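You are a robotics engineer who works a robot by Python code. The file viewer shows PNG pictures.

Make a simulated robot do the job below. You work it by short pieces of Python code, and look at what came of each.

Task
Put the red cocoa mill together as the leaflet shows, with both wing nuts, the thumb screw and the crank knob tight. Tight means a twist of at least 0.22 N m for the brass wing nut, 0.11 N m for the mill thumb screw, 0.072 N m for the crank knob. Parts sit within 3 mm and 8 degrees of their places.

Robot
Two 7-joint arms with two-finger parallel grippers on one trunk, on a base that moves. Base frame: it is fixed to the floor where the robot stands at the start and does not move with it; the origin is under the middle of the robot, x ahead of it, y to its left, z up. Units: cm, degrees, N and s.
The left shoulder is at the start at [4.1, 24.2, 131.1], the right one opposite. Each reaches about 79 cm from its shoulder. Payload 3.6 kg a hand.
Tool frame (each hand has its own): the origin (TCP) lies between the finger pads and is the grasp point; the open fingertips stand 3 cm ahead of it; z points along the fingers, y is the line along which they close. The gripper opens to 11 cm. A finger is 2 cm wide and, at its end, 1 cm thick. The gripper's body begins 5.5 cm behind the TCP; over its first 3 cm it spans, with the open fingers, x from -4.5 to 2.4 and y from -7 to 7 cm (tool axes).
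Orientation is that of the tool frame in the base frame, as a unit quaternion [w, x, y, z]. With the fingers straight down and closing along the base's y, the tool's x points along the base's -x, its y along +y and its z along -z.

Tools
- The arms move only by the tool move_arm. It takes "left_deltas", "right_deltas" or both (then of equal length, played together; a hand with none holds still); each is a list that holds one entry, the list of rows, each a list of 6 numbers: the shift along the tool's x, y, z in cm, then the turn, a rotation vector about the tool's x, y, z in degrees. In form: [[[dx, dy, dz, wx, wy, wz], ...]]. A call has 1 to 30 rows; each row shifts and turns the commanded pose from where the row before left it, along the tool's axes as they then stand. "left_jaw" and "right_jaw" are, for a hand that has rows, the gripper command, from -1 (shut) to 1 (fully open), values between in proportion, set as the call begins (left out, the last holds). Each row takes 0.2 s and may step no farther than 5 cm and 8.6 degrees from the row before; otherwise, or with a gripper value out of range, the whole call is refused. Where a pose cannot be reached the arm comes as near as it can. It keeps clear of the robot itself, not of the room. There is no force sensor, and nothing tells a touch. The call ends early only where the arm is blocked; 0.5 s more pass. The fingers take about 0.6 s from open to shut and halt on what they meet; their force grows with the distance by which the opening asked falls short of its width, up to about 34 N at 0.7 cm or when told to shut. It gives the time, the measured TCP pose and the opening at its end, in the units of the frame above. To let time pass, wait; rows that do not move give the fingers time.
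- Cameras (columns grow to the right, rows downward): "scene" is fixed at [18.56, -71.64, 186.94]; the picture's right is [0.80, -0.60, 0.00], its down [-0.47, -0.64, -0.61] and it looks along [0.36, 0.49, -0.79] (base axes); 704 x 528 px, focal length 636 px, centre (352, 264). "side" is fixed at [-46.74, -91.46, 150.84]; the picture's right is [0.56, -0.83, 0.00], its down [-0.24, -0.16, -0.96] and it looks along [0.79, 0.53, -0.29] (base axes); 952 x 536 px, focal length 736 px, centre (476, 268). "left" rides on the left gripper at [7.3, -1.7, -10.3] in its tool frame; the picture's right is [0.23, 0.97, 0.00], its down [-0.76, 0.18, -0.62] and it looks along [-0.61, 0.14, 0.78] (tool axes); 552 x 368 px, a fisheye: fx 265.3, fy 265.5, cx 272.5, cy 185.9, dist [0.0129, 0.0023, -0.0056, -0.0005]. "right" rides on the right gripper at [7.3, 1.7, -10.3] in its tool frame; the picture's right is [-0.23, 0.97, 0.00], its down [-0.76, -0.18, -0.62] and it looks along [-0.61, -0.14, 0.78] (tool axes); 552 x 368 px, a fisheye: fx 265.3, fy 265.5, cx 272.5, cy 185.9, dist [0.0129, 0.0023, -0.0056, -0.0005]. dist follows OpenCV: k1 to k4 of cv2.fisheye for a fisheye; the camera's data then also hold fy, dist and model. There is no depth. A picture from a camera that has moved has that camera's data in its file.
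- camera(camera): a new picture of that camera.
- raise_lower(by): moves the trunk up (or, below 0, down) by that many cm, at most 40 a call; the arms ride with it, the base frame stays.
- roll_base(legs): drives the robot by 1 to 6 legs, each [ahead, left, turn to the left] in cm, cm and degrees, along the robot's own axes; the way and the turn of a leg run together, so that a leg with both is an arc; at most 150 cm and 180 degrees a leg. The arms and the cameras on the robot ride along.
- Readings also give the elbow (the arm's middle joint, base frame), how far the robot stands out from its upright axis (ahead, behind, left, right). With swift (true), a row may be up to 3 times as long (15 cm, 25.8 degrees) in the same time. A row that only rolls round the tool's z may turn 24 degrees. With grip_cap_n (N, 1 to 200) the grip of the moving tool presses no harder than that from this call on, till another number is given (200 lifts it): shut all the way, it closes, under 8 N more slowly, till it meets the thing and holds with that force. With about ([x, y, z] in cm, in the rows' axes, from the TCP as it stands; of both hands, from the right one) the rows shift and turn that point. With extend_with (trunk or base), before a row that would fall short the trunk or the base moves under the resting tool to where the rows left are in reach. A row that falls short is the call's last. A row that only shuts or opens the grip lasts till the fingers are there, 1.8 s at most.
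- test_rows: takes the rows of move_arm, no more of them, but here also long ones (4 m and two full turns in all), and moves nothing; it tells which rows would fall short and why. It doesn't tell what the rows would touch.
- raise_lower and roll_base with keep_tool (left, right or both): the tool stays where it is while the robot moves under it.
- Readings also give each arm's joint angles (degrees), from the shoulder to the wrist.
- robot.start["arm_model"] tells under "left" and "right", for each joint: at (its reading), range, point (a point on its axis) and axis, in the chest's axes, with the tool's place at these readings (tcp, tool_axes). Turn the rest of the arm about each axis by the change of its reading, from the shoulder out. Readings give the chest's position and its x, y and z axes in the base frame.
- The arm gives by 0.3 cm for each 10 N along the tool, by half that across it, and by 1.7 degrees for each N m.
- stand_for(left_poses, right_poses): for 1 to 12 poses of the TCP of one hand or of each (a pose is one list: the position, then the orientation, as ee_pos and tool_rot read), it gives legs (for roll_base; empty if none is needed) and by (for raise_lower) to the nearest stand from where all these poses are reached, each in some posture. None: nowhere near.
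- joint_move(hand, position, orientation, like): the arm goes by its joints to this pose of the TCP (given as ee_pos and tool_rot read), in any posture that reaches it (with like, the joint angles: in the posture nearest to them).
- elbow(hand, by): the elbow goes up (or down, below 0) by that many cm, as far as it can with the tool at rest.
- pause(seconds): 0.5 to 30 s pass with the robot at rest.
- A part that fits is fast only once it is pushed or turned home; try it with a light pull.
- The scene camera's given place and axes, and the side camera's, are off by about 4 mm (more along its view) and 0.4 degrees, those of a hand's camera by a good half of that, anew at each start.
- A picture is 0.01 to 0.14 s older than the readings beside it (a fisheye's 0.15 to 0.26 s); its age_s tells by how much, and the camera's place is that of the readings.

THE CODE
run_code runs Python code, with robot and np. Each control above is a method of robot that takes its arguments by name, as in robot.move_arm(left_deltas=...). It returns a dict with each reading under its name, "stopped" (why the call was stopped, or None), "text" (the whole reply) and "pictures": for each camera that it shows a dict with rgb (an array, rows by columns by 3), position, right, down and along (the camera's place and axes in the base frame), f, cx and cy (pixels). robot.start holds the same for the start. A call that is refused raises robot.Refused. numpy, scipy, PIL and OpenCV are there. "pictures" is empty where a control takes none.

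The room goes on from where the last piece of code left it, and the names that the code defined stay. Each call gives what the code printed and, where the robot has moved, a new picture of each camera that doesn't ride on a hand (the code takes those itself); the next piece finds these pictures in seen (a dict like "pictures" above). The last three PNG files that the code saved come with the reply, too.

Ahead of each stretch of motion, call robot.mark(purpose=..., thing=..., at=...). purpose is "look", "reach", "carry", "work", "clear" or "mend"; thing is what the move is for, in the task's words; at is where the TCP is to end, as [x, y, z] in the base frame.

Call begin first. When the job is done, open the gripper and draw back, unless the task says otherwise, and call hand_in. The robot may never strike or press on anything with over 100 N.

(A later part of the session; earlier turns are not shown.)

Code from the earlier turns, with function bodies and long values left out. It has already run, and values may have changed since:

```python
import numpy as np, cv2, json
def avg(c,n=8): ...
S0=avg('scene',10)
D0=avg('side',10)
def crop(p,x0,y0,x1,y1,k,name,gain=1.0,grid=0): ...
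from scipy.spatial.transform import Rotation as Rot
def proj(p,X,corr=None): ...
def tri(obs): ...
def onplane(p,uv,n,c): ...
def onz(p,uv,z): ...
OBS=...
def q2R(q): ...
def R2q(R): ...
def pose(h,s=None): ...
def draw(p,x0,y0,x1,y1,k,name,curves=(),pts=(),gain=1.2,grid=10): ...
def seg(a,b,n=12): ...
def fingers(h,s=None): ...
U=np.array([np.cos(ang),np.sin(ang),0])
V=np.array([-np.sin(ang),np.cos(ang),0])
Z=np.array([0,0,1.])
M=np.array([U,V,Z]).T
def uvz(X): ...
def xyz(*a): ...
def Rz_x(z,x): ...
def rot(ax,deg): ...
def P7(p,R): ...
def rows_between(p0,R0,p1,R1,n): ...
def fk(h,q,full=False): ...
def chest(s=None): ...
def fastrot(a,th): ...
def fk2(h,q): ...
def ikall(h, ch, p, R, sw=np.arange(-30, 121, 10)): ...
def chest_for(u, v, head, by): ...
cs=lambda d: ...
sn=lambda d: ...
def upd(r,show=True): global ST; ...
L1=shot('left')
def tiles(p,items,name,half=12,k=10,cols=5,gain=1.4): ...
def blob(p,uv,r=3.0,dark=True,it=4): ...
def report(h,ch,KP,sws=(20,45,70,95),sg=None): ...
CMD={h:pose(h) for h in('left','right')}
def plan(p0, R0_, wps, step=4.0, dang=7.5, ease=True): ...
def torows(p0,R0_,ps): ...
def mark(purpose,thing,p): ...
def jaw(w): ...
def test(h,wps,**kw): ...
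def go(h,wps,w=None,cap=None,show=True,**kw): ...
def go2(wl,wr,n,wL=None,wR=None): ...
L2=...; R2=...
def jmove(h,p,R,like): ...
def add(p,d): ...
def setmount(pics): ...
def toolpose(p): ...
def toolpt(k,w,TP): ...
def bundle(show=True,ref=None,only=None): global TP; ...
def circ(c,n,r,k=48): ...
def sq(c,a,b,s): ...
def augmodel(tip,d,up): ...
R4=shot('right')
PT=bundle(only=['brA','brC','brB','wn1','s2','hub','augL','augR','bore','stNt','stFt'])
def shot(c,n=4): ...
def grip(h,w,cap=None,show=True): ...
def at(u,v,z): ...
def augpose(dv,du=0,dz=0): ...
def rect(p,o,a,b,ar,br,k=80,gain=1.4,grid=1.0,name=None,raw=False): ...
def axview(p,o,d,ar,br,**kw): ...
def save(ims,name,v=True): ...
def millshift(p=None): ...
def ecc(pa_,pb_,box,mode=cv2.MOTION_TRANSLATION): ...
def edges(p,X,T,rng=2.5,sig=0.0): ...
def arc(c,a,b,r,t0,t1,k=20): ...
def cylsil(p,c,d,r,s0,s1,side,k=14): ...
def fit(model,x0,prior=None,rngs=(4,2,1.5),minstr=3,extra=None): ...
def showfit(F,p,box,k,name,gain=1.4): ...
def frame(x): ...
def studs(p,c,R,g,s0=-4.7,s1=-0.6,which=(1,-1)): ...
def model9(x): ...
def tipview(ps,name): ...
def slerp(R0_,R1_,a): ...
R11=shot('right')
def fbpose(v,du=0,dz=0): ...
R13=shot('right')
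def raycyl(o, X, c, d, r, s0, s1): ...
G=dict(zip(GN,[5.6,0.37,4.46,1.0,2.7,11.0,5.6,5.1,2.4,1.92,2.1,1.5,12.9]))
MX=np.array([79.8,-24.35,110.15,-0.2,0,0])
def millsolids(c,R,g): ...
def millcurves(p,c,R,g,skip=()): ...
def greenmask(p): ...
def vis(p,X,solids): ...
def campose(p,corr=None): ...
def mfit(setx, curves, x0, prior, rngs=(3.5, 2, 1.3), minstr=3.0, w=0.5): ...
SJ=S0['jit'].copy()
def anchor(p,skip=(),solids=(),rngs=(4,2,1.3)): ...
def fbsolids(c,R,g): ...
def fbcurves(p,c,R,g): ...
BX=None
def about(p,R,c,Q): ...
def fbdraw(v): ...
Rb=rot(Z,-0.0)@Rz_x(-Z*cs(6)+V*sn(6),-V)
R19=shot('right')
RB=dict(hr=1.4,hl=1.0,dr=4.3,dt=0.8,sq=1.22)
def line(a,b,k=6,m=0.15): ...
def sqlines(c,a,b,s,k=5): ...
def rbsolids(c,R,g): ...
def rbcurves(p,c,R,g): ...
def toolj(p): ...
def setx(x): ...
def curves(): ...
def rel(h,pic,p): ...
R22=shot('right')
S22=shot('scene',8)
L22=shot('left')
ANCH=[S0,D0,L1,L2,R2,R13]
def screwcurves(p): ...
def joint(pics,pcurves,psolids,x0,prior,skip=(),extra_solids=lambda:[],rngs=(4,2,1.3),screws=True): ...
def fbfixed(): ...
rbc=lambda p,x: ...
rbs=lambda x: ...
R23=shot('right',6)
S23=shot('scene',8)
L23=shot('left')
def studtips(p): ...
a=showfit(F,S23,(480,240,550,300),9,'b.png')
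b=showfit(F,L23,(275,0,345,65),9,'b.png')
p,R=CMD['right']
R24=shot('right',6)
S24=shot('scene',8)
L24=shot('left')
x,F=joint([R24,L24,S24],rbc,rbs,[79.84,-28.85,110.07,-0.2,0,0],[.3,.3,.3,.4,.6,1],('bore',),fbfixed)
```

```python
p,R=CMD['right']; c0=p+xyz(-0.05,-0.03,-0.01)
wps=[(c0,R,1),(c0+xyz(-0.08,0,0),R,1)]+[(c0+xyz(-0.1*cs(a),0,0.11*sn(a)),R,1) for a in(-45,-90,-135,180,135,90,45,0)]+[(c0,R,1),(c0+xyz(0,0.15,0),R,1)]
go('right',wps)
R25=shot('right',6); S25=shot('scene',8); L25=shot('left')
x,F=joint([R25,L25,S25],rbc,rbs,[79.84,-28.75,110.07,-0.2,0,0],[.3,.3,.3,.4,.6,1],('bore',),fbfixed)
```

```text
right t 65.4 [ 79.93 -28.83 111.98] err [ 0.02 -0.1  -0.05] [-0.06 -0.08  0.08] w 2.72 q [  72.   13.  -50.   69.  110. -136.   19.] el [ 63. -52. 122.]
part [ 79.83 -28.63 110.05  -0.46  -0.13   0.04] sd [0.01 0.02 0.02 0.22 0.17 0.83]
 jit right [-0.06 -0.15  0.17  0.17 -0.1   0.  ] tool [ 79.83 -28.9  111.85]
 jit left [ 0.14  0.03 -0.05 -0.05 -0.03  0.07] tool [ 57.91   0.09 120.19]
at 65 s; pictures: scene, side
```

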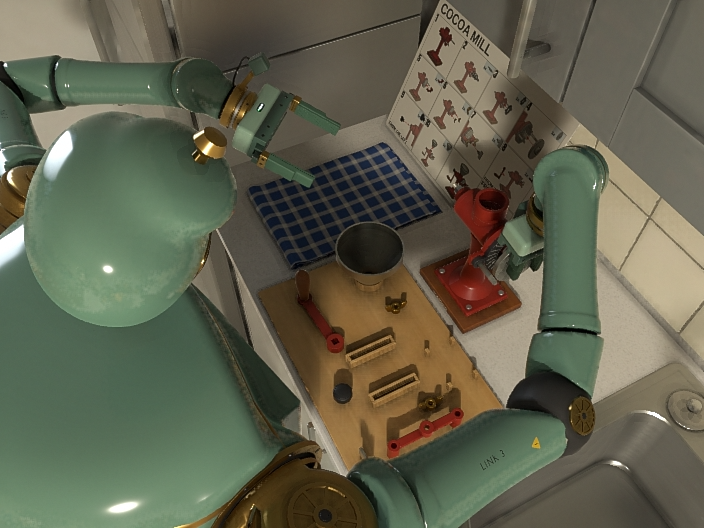

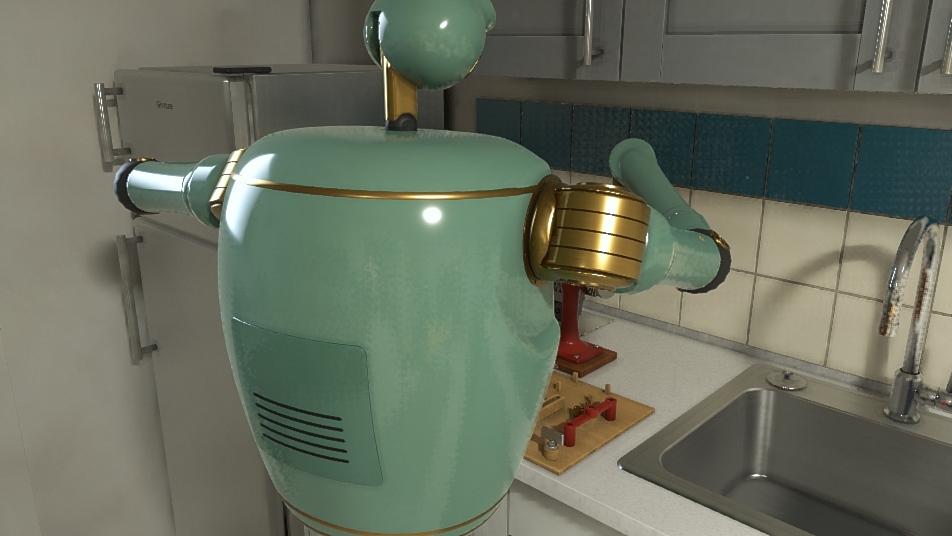

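```python
p,R=CMD['right']
go('right',[(p+xyz(0,1.5,0),R,0.4),(p+xyz(0,2.1,0),R,0.2)])
R26=shot('right',6); S26=shot('scene',8); L26=shot('left')
x,F=joint([R26,L26,S26],rbc,rbs,[79.84,-26.9,110.07,-0.2,0,0],[.3,.3,.3,.4,.8,1],('bore',),fbfixed)
showfit(F,R26,(160,40,400,225),4,'a.png');
```

```text
right t 67.2 [ 79.83 -27.06 112.1 ] err [-0.08 -0.43  0.07] [-0.22 -0.08 -0.17] w 2.72 q [  73.   10.  -50.   66.  108. -135.   18.] el [ 63. -50. 122.]
part [ 79.79 -26.84 110.15  -0.28  -0.07  -0.1 ] sd [0.01 0.02 0.02 0.23 0.17 0.91]
 jit right [-0.04 -0.09 -0.02  0.12 -0.07 -0.03] tool [ 79.78 -27.1  111.93]
 jit left [ 0.26  0.04  0.04 -0.08  0.01  0.07] tool [ 57.88  -0.03 120.22]
at 67 s; pictures: scene, side, a.png
```

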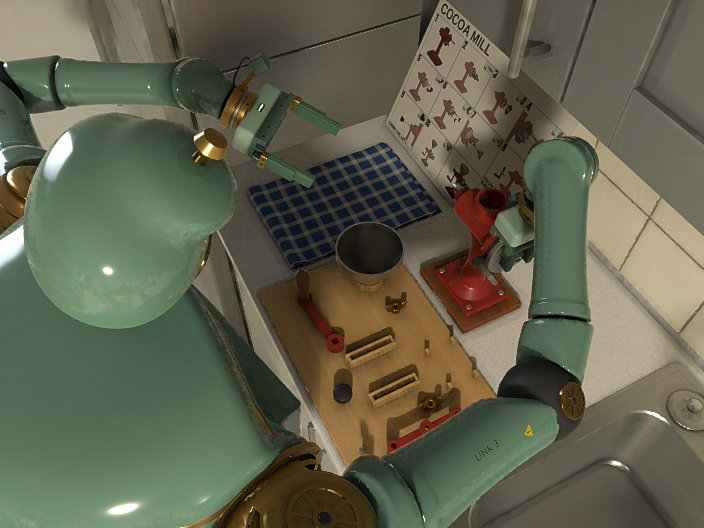

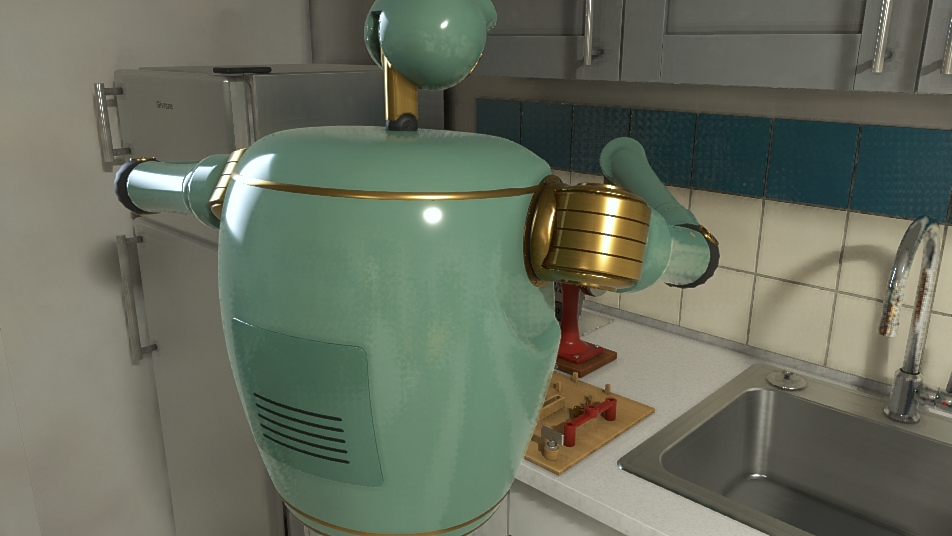

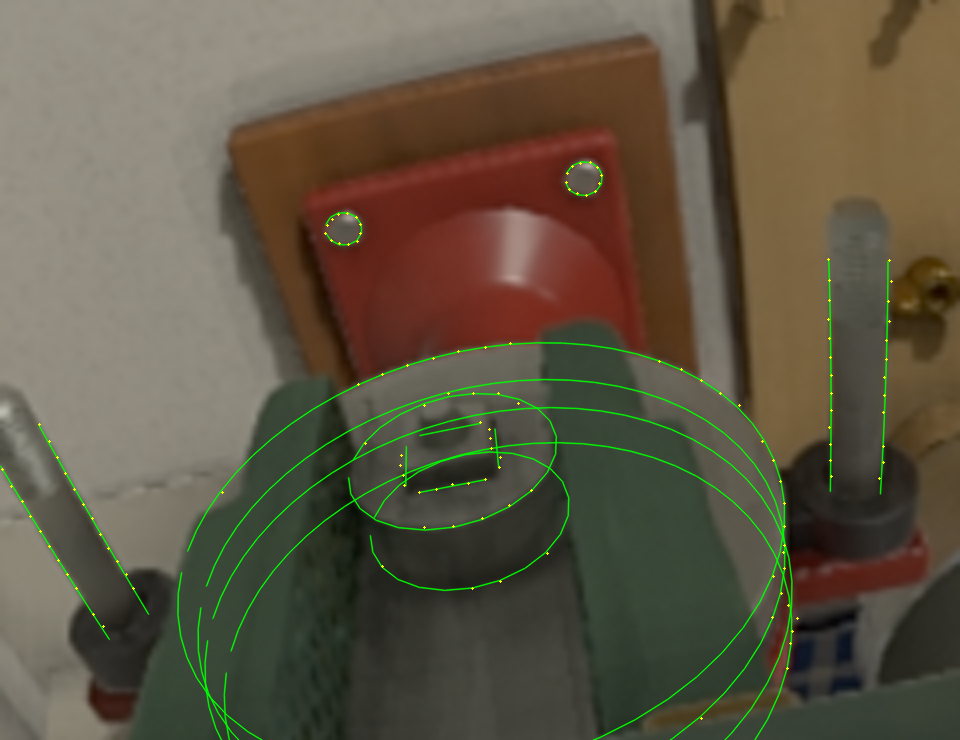

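```python
p,R=CMD['right']
go('right',[(p+xyz(0,-0.6,0),R,0.3)])
e=uvz(pose('right')[0]); R27=shot('right'); print(ecc(R26,R27,(355,85,392,185)))
if e[1]>-27.25:
    p,R=CMD['right']; mark('clear','turning burr (disc)',xyz(79.5,-31,115))
    go('right',[(p+xyz(0,0.2,0),R)]*2,w=3.8,show=False)
    Rg=Rz_x(-Z,-U); pg=xyz(57.8,-39.43,97.5)
    wps=[(xyz(79.7,-30,114),Rb),(xyz(77,-33.5,115),slerp(Rb,Rg,0.15)),(xyz(64,-38.5,108),slerp(Rb,Rg,0.8)),(pg+xyz(0.2,0,3.6),Rg)]
    print(test('right',wps))
    go('right',wps[:1],step=1.8,show=False)
    mark('reach','red bridge',pg); go('right',wps[1:],step=3)
    R28=shot('right'); S28=shot('scene',8); crop(R28,0,0,552,368,2,'a.png',1.4); crop(S28,460,205,570,300,9,'b.png',1.4)
```

```text
right t 67.9 [ 79.66 -27.19 111.99] err [-0.25  0.04 -0.04] [-0.05 -0.07 -0.01] w 2.72 q [  73.   10.  -50.   66.  109. -135.   18.] el [ 63. -51. 122.]
(0.94, array([-0.07, -0.15], dtype=float32))
every row is in reach
right t 73.6 [ 57.82 -39.71 101.06] err [-0.18 -0.28 -0.04] [-0.11 -0.01 -0.26] w 3.85 q [  63.   44.  -80.  129.  104. -116.  136.] el [ 59. -69. 119.]
at 74 s; pictures: scene, side, a.png, b.png
```

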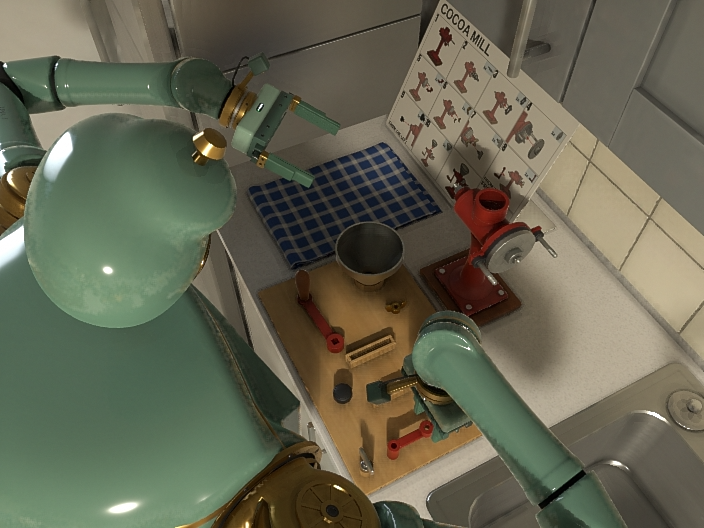

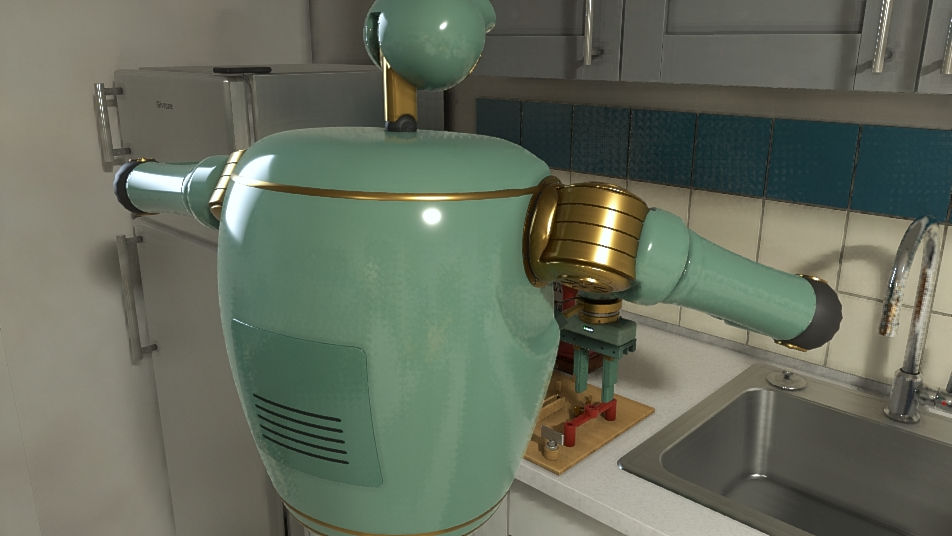

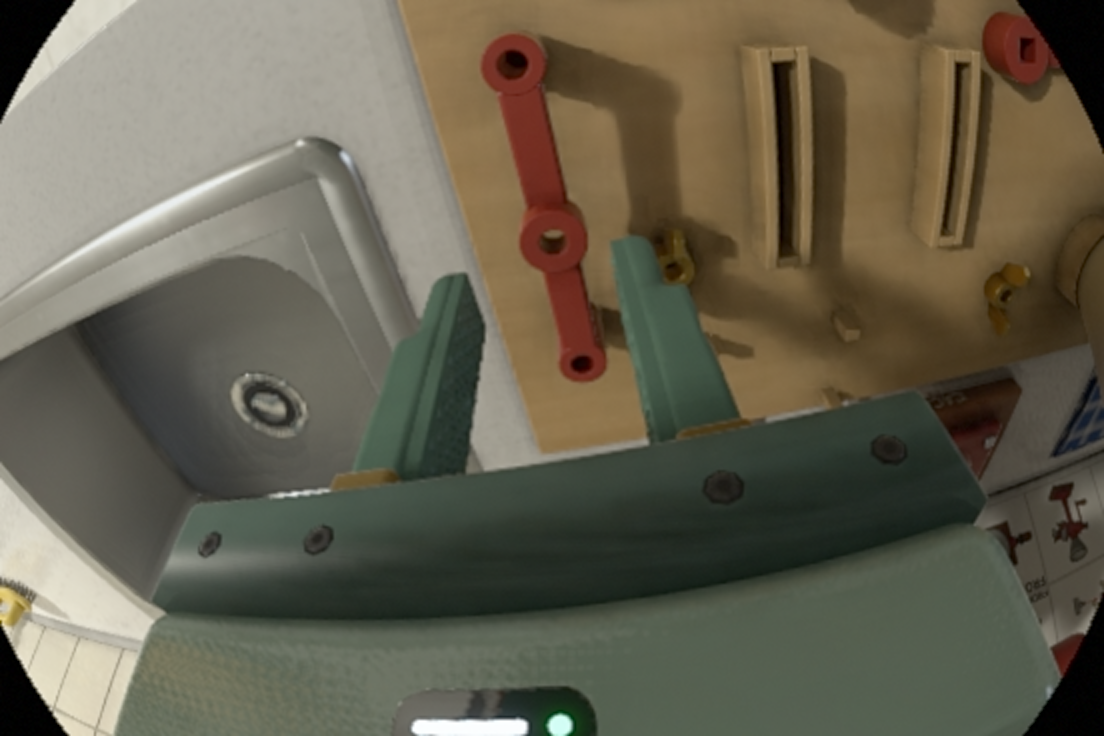

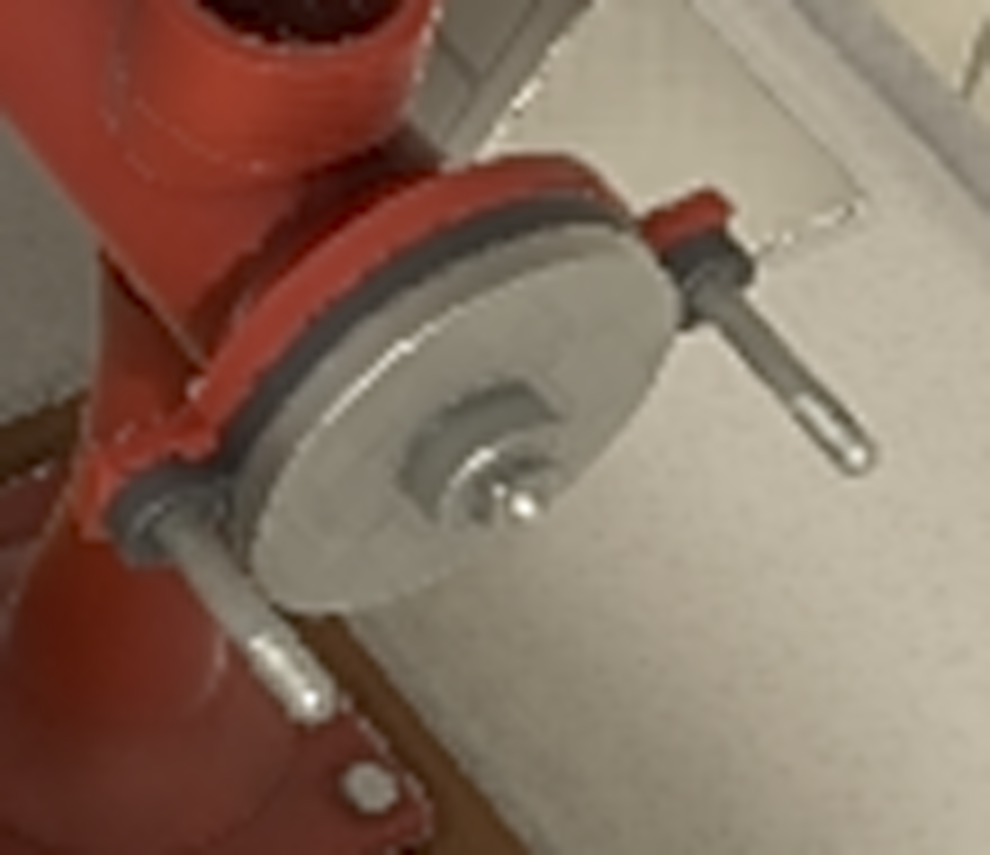

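```python
def frame2(x,B): 
    c,R=frame(x); return c,R@M.T@B
BDOWN=np.array([U,-Z,V]).T
BR=dict(hs=5.58,lr=0.9,hr=0.42,ll=3.6,cr=1.2,ch=0.8,chr=0.5)
def brsolids(c,R,g):
    a,d,b=R.T; return [(c+s*g['hs']*a,d,g['lr'],0,g['ll']) for s in(1,-1)]+[(c,d,g['cr'],-g['ch'],0.7),(c+0.45*d,a,0.6,-5.5,5.5)]
def brcurves(p,c,R,g):
    a,d,b=R.T; C=[arc(c-g['ch']*d,a,b,g['cr'],0,345,24),arc(c-g['ch']*d,a,b,g['chr'],0,330,12)]
    for s in(1,-1):
        e=c+s*g['hs']*a; o=0 if s>0 else 180
        C+=[arc(e,a,b,g['lr'],o-125,o+125,16),arc(e,a,b,g['hr'],0,330,12),arc(e+g['ll']*d,a,b,g['lr'],0,340,18)]
        C+=[cylsil(p,e,d,g['lr'],0.9,g['ll']-0.2,sd,8) for sd in(1,-1)]
    return C
PR=[R28,R19,R4,R11,S0,D0]; R28['jit']=np.zeros(6); J0=[p['jit'].copy() for p in PR[:4]]
def setx(x):
    global BX
    BX=x[:6].copy(); BR.update(zip(['hs','lr','hr','ll','cr','ch','chr'],x[6:13]))
    for i,p in enumerate(PR[:4]): p['jit']=x[13+6*i:19+6*i].copy()
def curves():
    c,R=frame2(BX,BDOWN); so=brsolids(c,R,BR); return [(p,X,T,so) for p in PR for X,T in brcurves(p,c,R,BR)]
x,sd,F=mfit(setx,curves,[57.8,-39.43,95.17,0,0,0]+[BR[k] for k in['hs','lr','hr','ll','cr','ch','chr']]+list(np.concatenate(J0)),[.3,.3,.3,1,.2,.2]+[.1]*7+[.15]*6+[.06]*18,(5,2.5,1.3)); print(x[:13],sd[:13]); print(x[13:].reshape(-1,6))
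BRX=BX.copy(); t,R=toolj(R28); print('tool',uvz(t),uvz(np.degrees(Rot.from_matrix(R@Rg.T).as_rotvec())))
a=showfit(F,R28,(230,5,315,200),5,'a.png'); b=showfit(F,R4,(60,145,230,230),5,'a.png'); c=showfit(F,D0,(555,390,625,455),8,'a.png'); save([b,c],'b.png'); save([a],'a.png',False)
```

```text
[ 57.83 -39.39  95.17  -0.27   0.17  -0.24   5.61   0.92   0.44   3.37   1.09   0.79   0.42] [0.01 0.01 0.02 0.05 0.12 0.07 0.01 0.   0.01 0.02 0.   0.01 0.01]
[[-0.06  0.25 -0.02 -0.01  0.13 -0.45]
 [ 0.01  0.08 -0.11  0.01 -0.02  0.02]
 [ 0.18 -0.02 -0.01  0.04  0.04 -0.02]
 [-0.08 -0.01 -0.07  0.03 -0.09  0.1 ]]
tool [ 57.98 -39.68 101.22] [-0.36  0.05  0.31]
at 74 s; pictures: b.png, a.png
```

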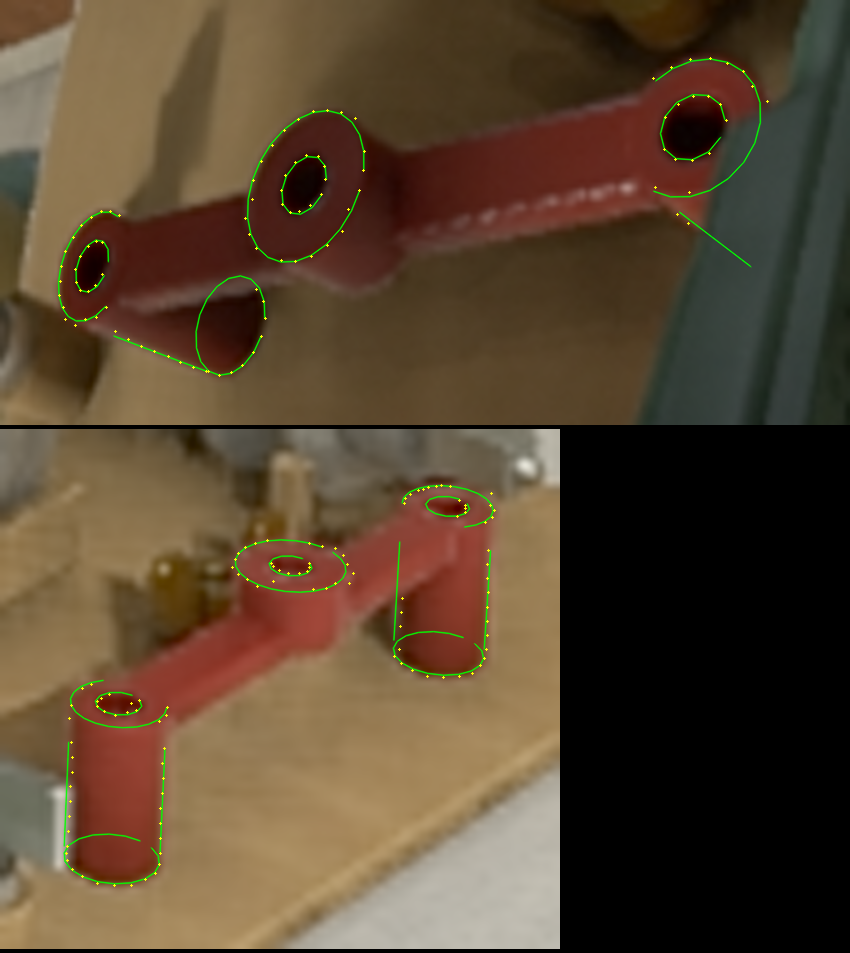

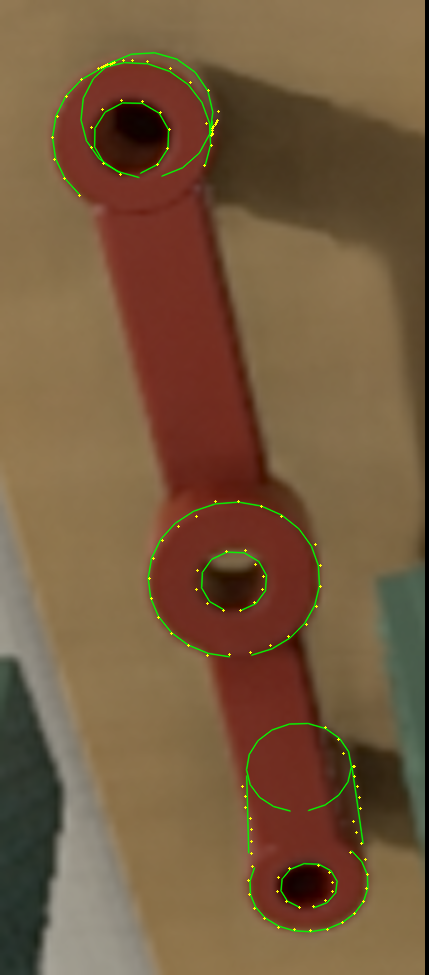

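```python
pg=rel('right',R28,xyz(57.83,-39.39,97.55)); print(uvz(pg))
go('right',[(pg,Rg)],step=1.3)
grip('right',0)
R29=shot('right')
Ri=rot(Z,-0.13)@Rz_x(V,-U)
# leg ends lie (97.55-91.8)=5.75 ahead of the TCP
def brpose(vleg,du=0,dz=0): return xyz(79.84+du,vleg-5.75,110.1+dz)
mark('carry','red bridge',brpose(-25.0))
wps=[(pg+xyz(0,0,3),Rg,1.2),(xyz(62,-41,106),slerp(Rg,Ri,0.25)),(xyz(73,-41,110),slerp(Rg,Ri,0.8)),(brpose(-32.5,-0.5),Ri),(brpose(-30.2),Ri,1.2)]
print(test('right',wps)); go('right',wps,step=3)
R30=shot('right',6); S30=shot('scene',8); L30=shot('left')
crop(R30,0,0,552,368,2,'a.png',1.4); crop(S30,460,205,600,335,7,'b.png',1.4); crop(L30,270,0,400,80,8,'c.png',1.5);
```

```text
[ 57.85 -39.14  97.43]
right t 74.6 [ 57.81 -39.19  97.31] err [-0.04 -0.04 -0.12] [-0.12  0.1  -0.14] w 3.85 q [  58.   42.  -81.  125.   97. -112.  132.] el [ 58. -68. 117.]
grip 1.99 [ 57.73 -39.1   97.45] None t 75.1
every row is in reach
right t 79.3 [ 79.78 -35.94 109.85] err [-0.06  0.01 -0.25] [-0.1   0.24 -0.19] w 1.99 q [ 35.  33. -24.  75. 148. -75.  27.] el [ 53. -66. 110.]
at 79 s; pictures: scene, side, a.png, b.png, c.png
```

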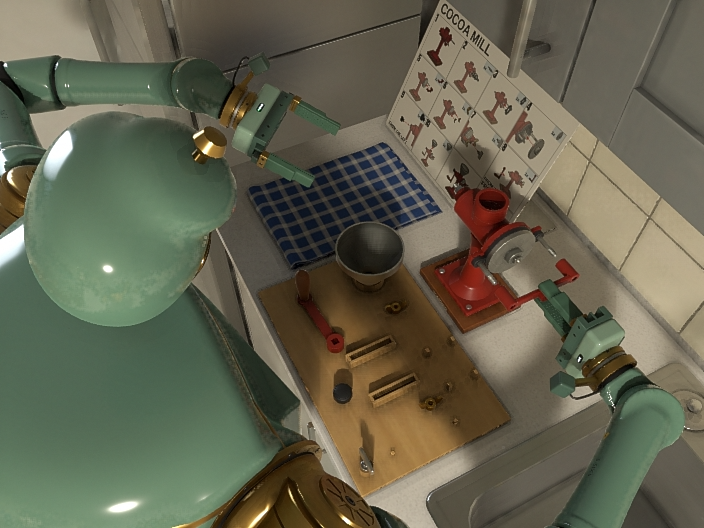

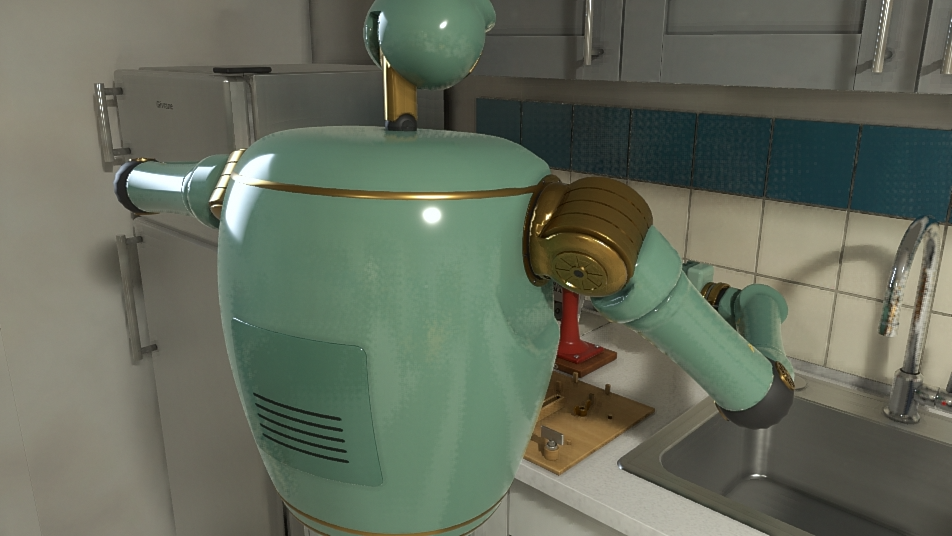

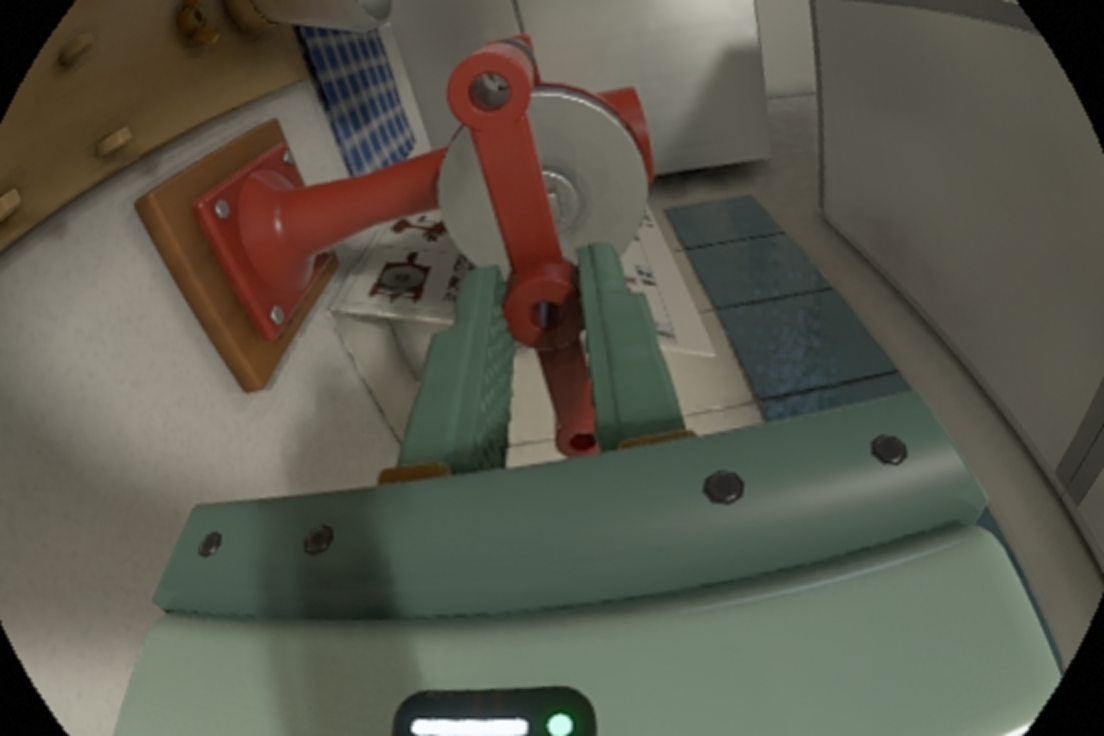

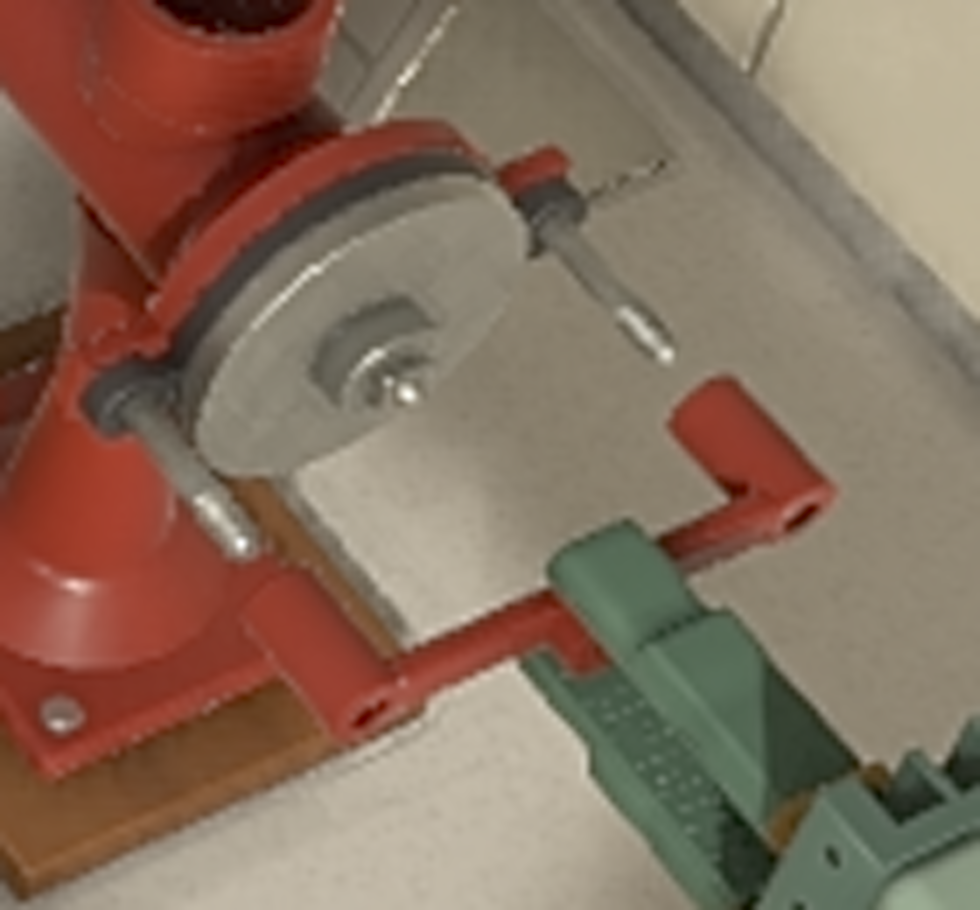

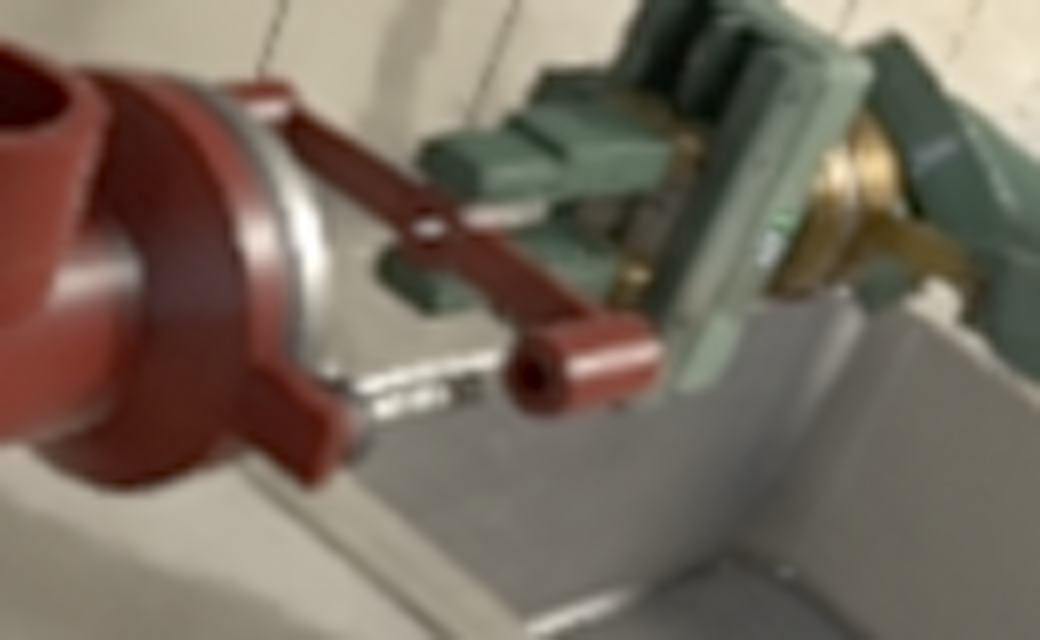

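```python
def burrs():
    c,R=frame(MX); d=R[:,1]; return fbfixed()+[(c,d,4.31,-1.55,-0.7),(c,d,1.41,-2.6,-1.5)]
def burrcurves(p):
    c,R=frame(MX); a,d,b=R.T; return [arc(c-1.54*d,a,b,4.31,0,354,60),arc(c-2.6*d,a,b,1.41,0,340,18)]
_mc=millcurves; EXTRA=[burrcurves]
def millcurves(p,c,R,g,skip=()):
    C=_mc(p,c,R,g,skip)
    for k,fn in enumerate(EXTRA):
        for i,v in enumerate(fn(p)): C['x%d_%d'%(k,i)]=v
    return C
brc=lambda p,x:brcurves(p,*frame(x),BR); brs=lambda x:brsolids(*frame(x),BR)
x,F=joint([R30,L30,S30],brc,brs,[79.78,-33.55,109.9,0,0,0],[.3,.3,.3,.7,.7,1],('bore',),burrs,(5,2.5,1.3))
showfit(F,R30,(95,10,340,235),5,'a.png'); a=showfit(F,S30,(480,245,590,320),8,'b.png'); b=showfit(F,L30,(290,0,360,65),8,'b.png'); save([a,b],'b.png',False)
def legs(x):
    c,R=frame(x); c0,R0_=frame(MX)
    for s in(-1,1): print('leg',s,'end',(c+R@[s*BR['hs'],BR['ll'],0]-c0)@R0_-[s*G['st'],0,0],'top',(c+R@[s*BR['hs'],0,0]-c0)@R0_-[s*G['st'],0,0])
legs(x)
```

```text
part [ 79.62 -34.05 110.2    0.59   0.71   0.5 ] sd [0.01 0.02 0.02 0.12 0.26 0.1 ]
 jit right [ 0.17 -0.02 -0.14 -0.01  0.04  0.04] tool [ 79.64 -36.06 110.18]
 jit left [ 0.21  0.05 -0.01 -0.05 -0.06 -0.03] tool [ 57.82   0.02 120.16]
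leg -1 end [-0.29 -6.5   0.18] top [-0.24 -9.87  0.13]
leg 1 end [-0.24 -6.36  0.07] top [-0.19 -9.72  0.02]
at 79 s; pictures: a.png, b.png
```

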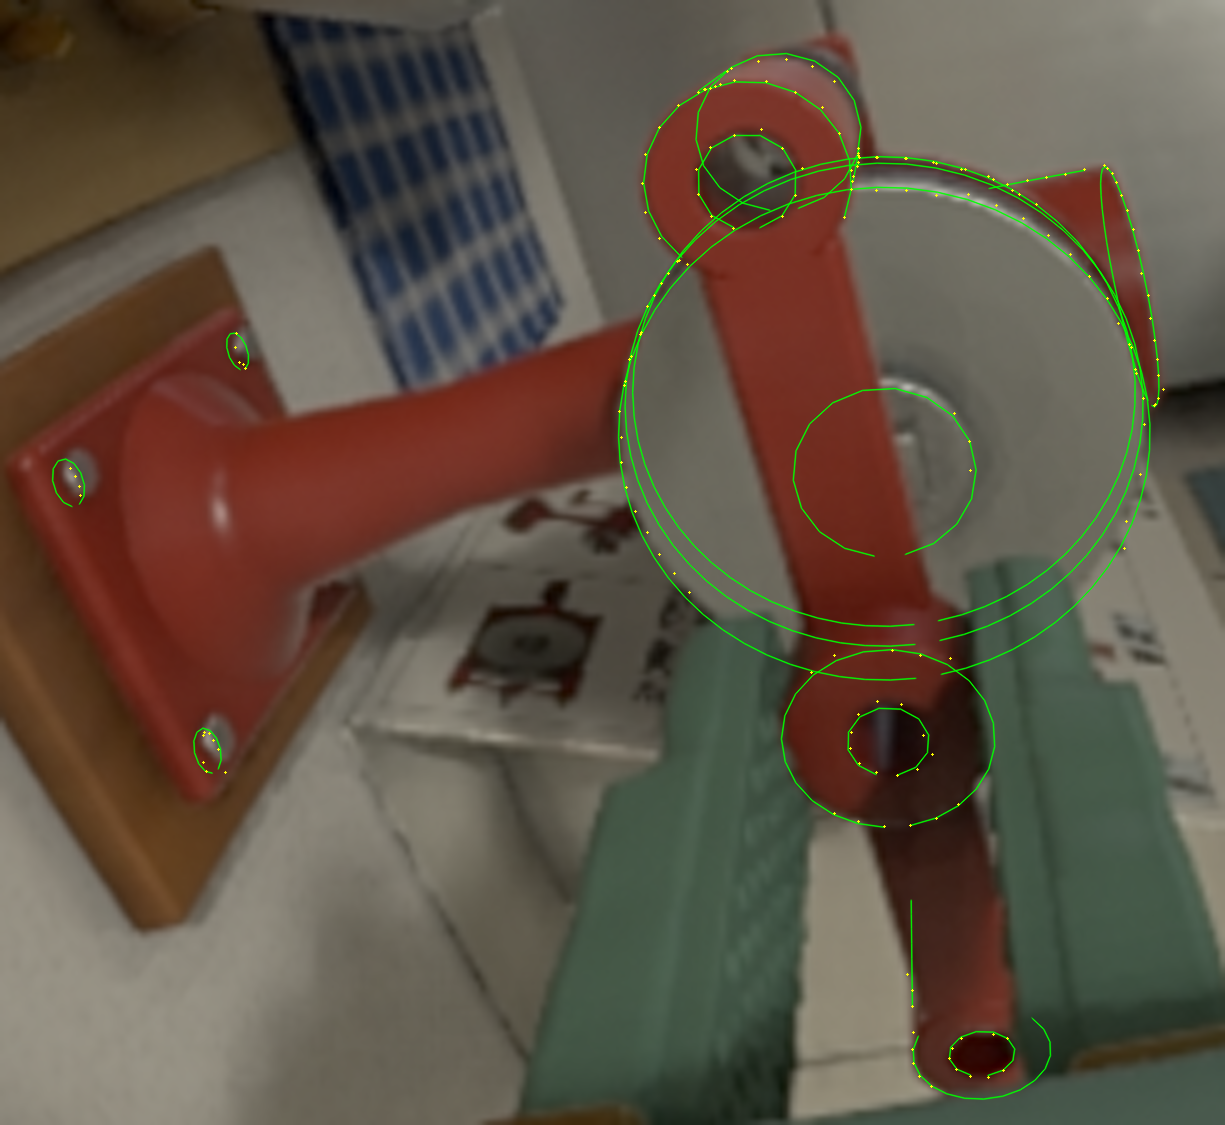

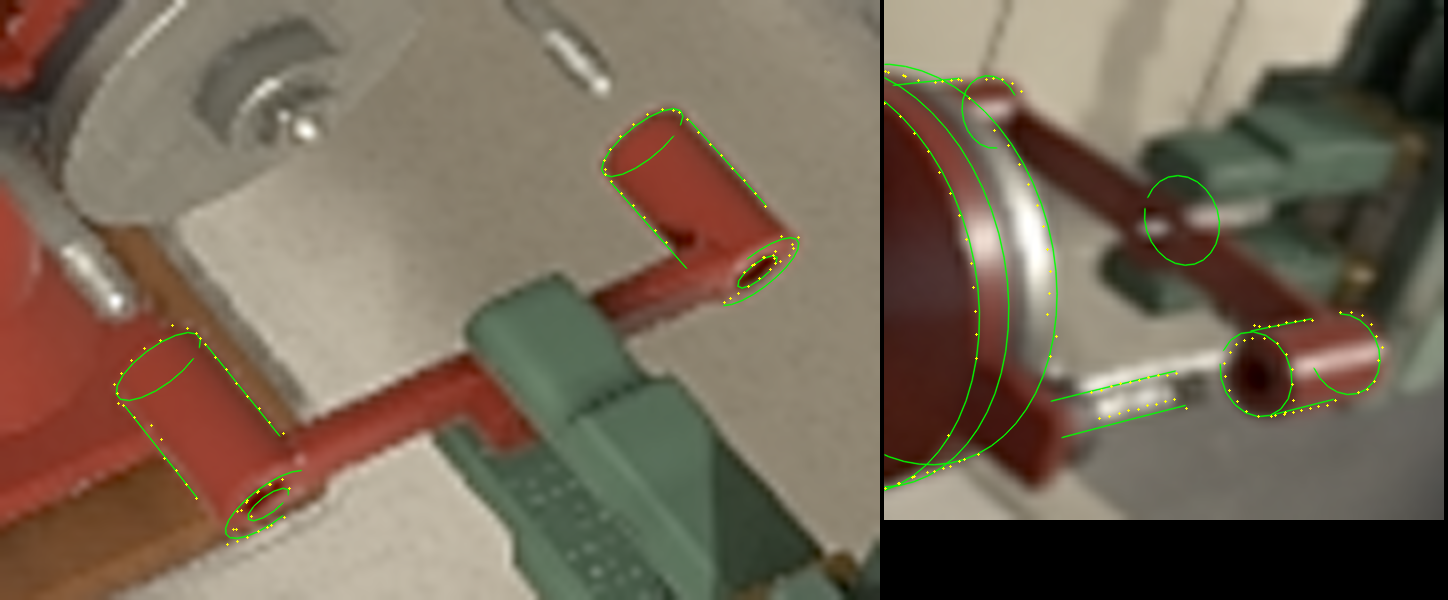

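```python
p,R=CMD['right']; c,Rx=frame(x); p,R=about(p,R,c+Rx[:,1]*BR['ll'],rot(V,-0.5)@rot(Z,-0.5)@rot(U,-0.4))
go('right',[(p+xyz(0.22,1.0,-0.11),R)],step=0.5)
R31=shot('right',6); S31=shot('scene',8); L31=shot('left')
x,F=joint([R31,L31,S31],brc,brs,[79.83,-33.05,110.1,0,0.2,0],[.3,.3,.3,.7,.7,1],('bore',),burrs,(4,2,1.3)); legs(x)
showfit(F,R31,(205,10,340,235),5,'a.png'); a=showfit(F,S31,(475,240,585,315),8,'b.png'); b=showfit(F,L31,(290,0,360,65),8,'b.png'); save([a,b],'b.png',False)
```

```text
right t 80.3 [ 79.87 -34.99 109.91] err [-0.14 -0.03 -0.12] [-0.14  0.13 -0.25] w 1.99 q [ 36.  32. -25.  75. 146. -73.  27.] el [ 53. -66. 110.]
part [ 79.88 -32.89 110.11  -0.29  -0.22   0.09] sd [0.01 0.02 0.01 0.12 0.25 0.09]
 jit right [ 0.11 -0.01  0.03  0.07  0.01  0.19] tool [ 79.88 -34.92 110.11]
 jit left [ 0.16  0.03 -0.06 -0.07 -0.02 -0.02] tool [ 57.82   0.06 120.21]
leg -1 end [ 0.02 -5.25 -0.  ] top [ 0.02 -8.61  0.01]
leg 1 end [ 0.08 -5.28 -0.03] top [ 0.07 -8.65 -0.02]
at 80 s; pictures: scene, side, a.png, b.png
```

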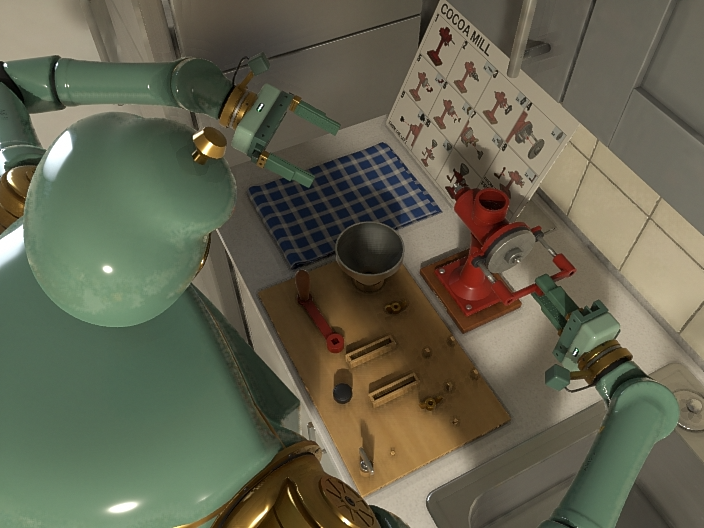

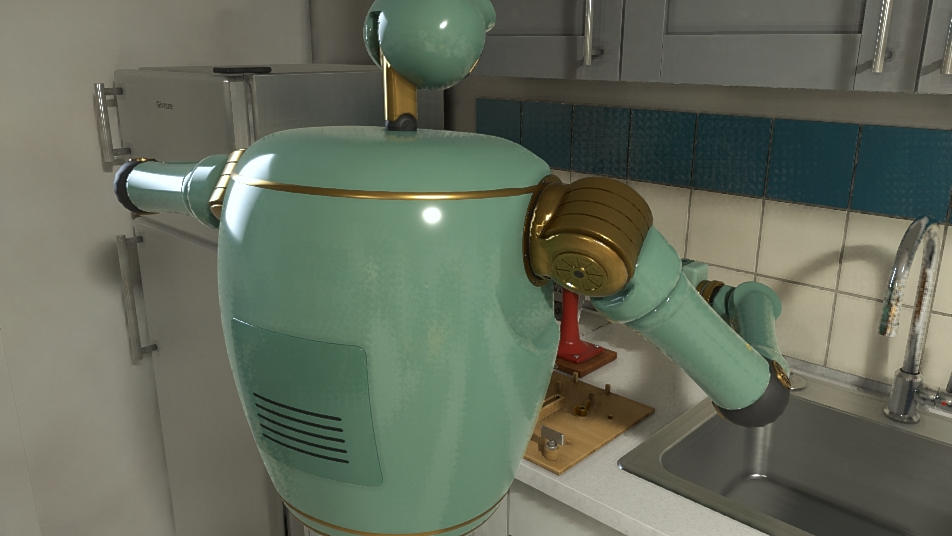

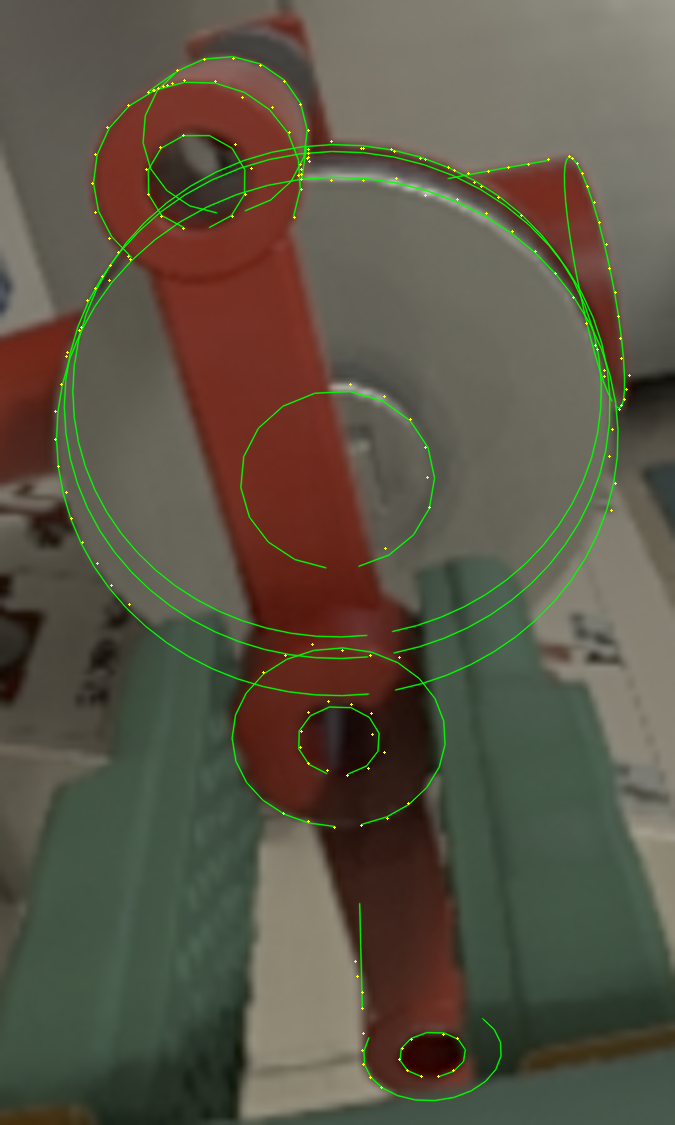

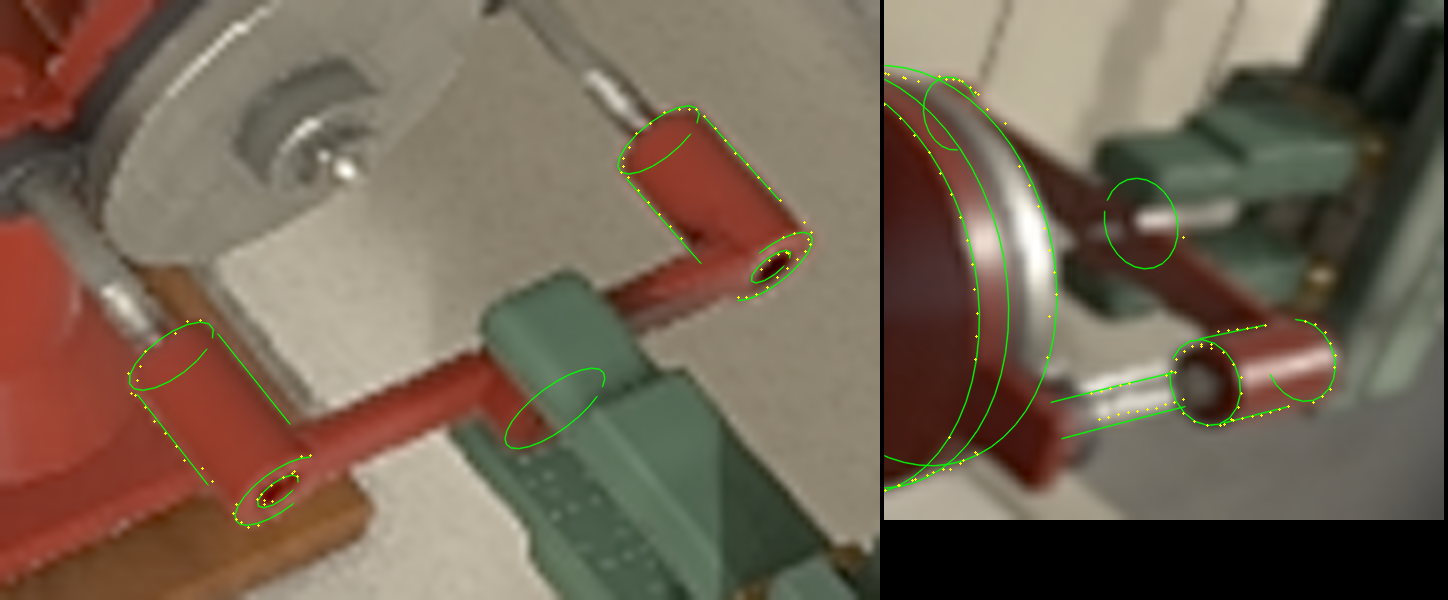

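```python
p,R=CMD['right']; p=p+xyz(-0.04,0,0); mark('work','red bridge onto the studs',p+xyz(0,4.5,0))
go('right',[(p+xyz(0,1.1,0),R)],step=0.28)
e=uvz(pose('right')[0]-CMD['right'][0])
if e[1]>-0.3:
    go('right',[(p+xyz(0,4.2,0),R,0.7),(p+xyz(0,5.1,0),R,0.3)])
R32=shot('right',6); S32=shot('scene',8); L32=shot('left')
x0=[79.85,uvz(pose('right')[0])[1]+2.05,110.1,-0.13,0,0]
x,F=joint([R32,L32,S32],brc,brs,x0,[.3,.3,.3,.7,.7,1],('bore',),burrs,(4,2,1.3)); legs(x)
showfit(F,R32,(185,10,360,235),4,'a.png'); a=showfit(F,S32,(460,215,570,305),8,'b.png'); b=showfit(F,L32,(280,0,350,65),8,'b.png'); save([a,b],'b.png',False)
```

```text
right t 81.4 [ 79.8  -33.96 109.92] err [-0.18 -0.1  -0.11] [0.17 0.32 0.23] w 1.99 q [ 36.  30. -26.  74. 145. -73.  27.] el [ 53. -65. 109.]
right t 83.3 [ 79.9  -30.55 109.92] err [-0.08 -0.7  -0.11] [0.33 0.33 0.07] w 1.99 q [ 38.  26. -28.  73. 141. -69.  26.] el [ 54. -62. 109.]
part [ 79.89 -28.49 110.16   0.34   0.34   0.33] sd [0.01 0.02 0.01 0.14 0.28 0.09]
 jit right [ 0.22  0.01 -0.03 -0.14 -0.41 -0.24] tool [ 79.91 -30.55 110.17]
 jit left [ 0.18  0.08 -0.04 -0.09 -0.01  0.11] tool [ 57.82  -0.09 120.24]
leg -1 end [-0.01 -0.91  0.11] top [ 0.02 -4.28  0.08]
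leg 1 end [ 0.04 -0.82  0.04] top [ 0.07 -4.19  0.01]
at 83 s; pictures: scene, side, a.png, b.png
```

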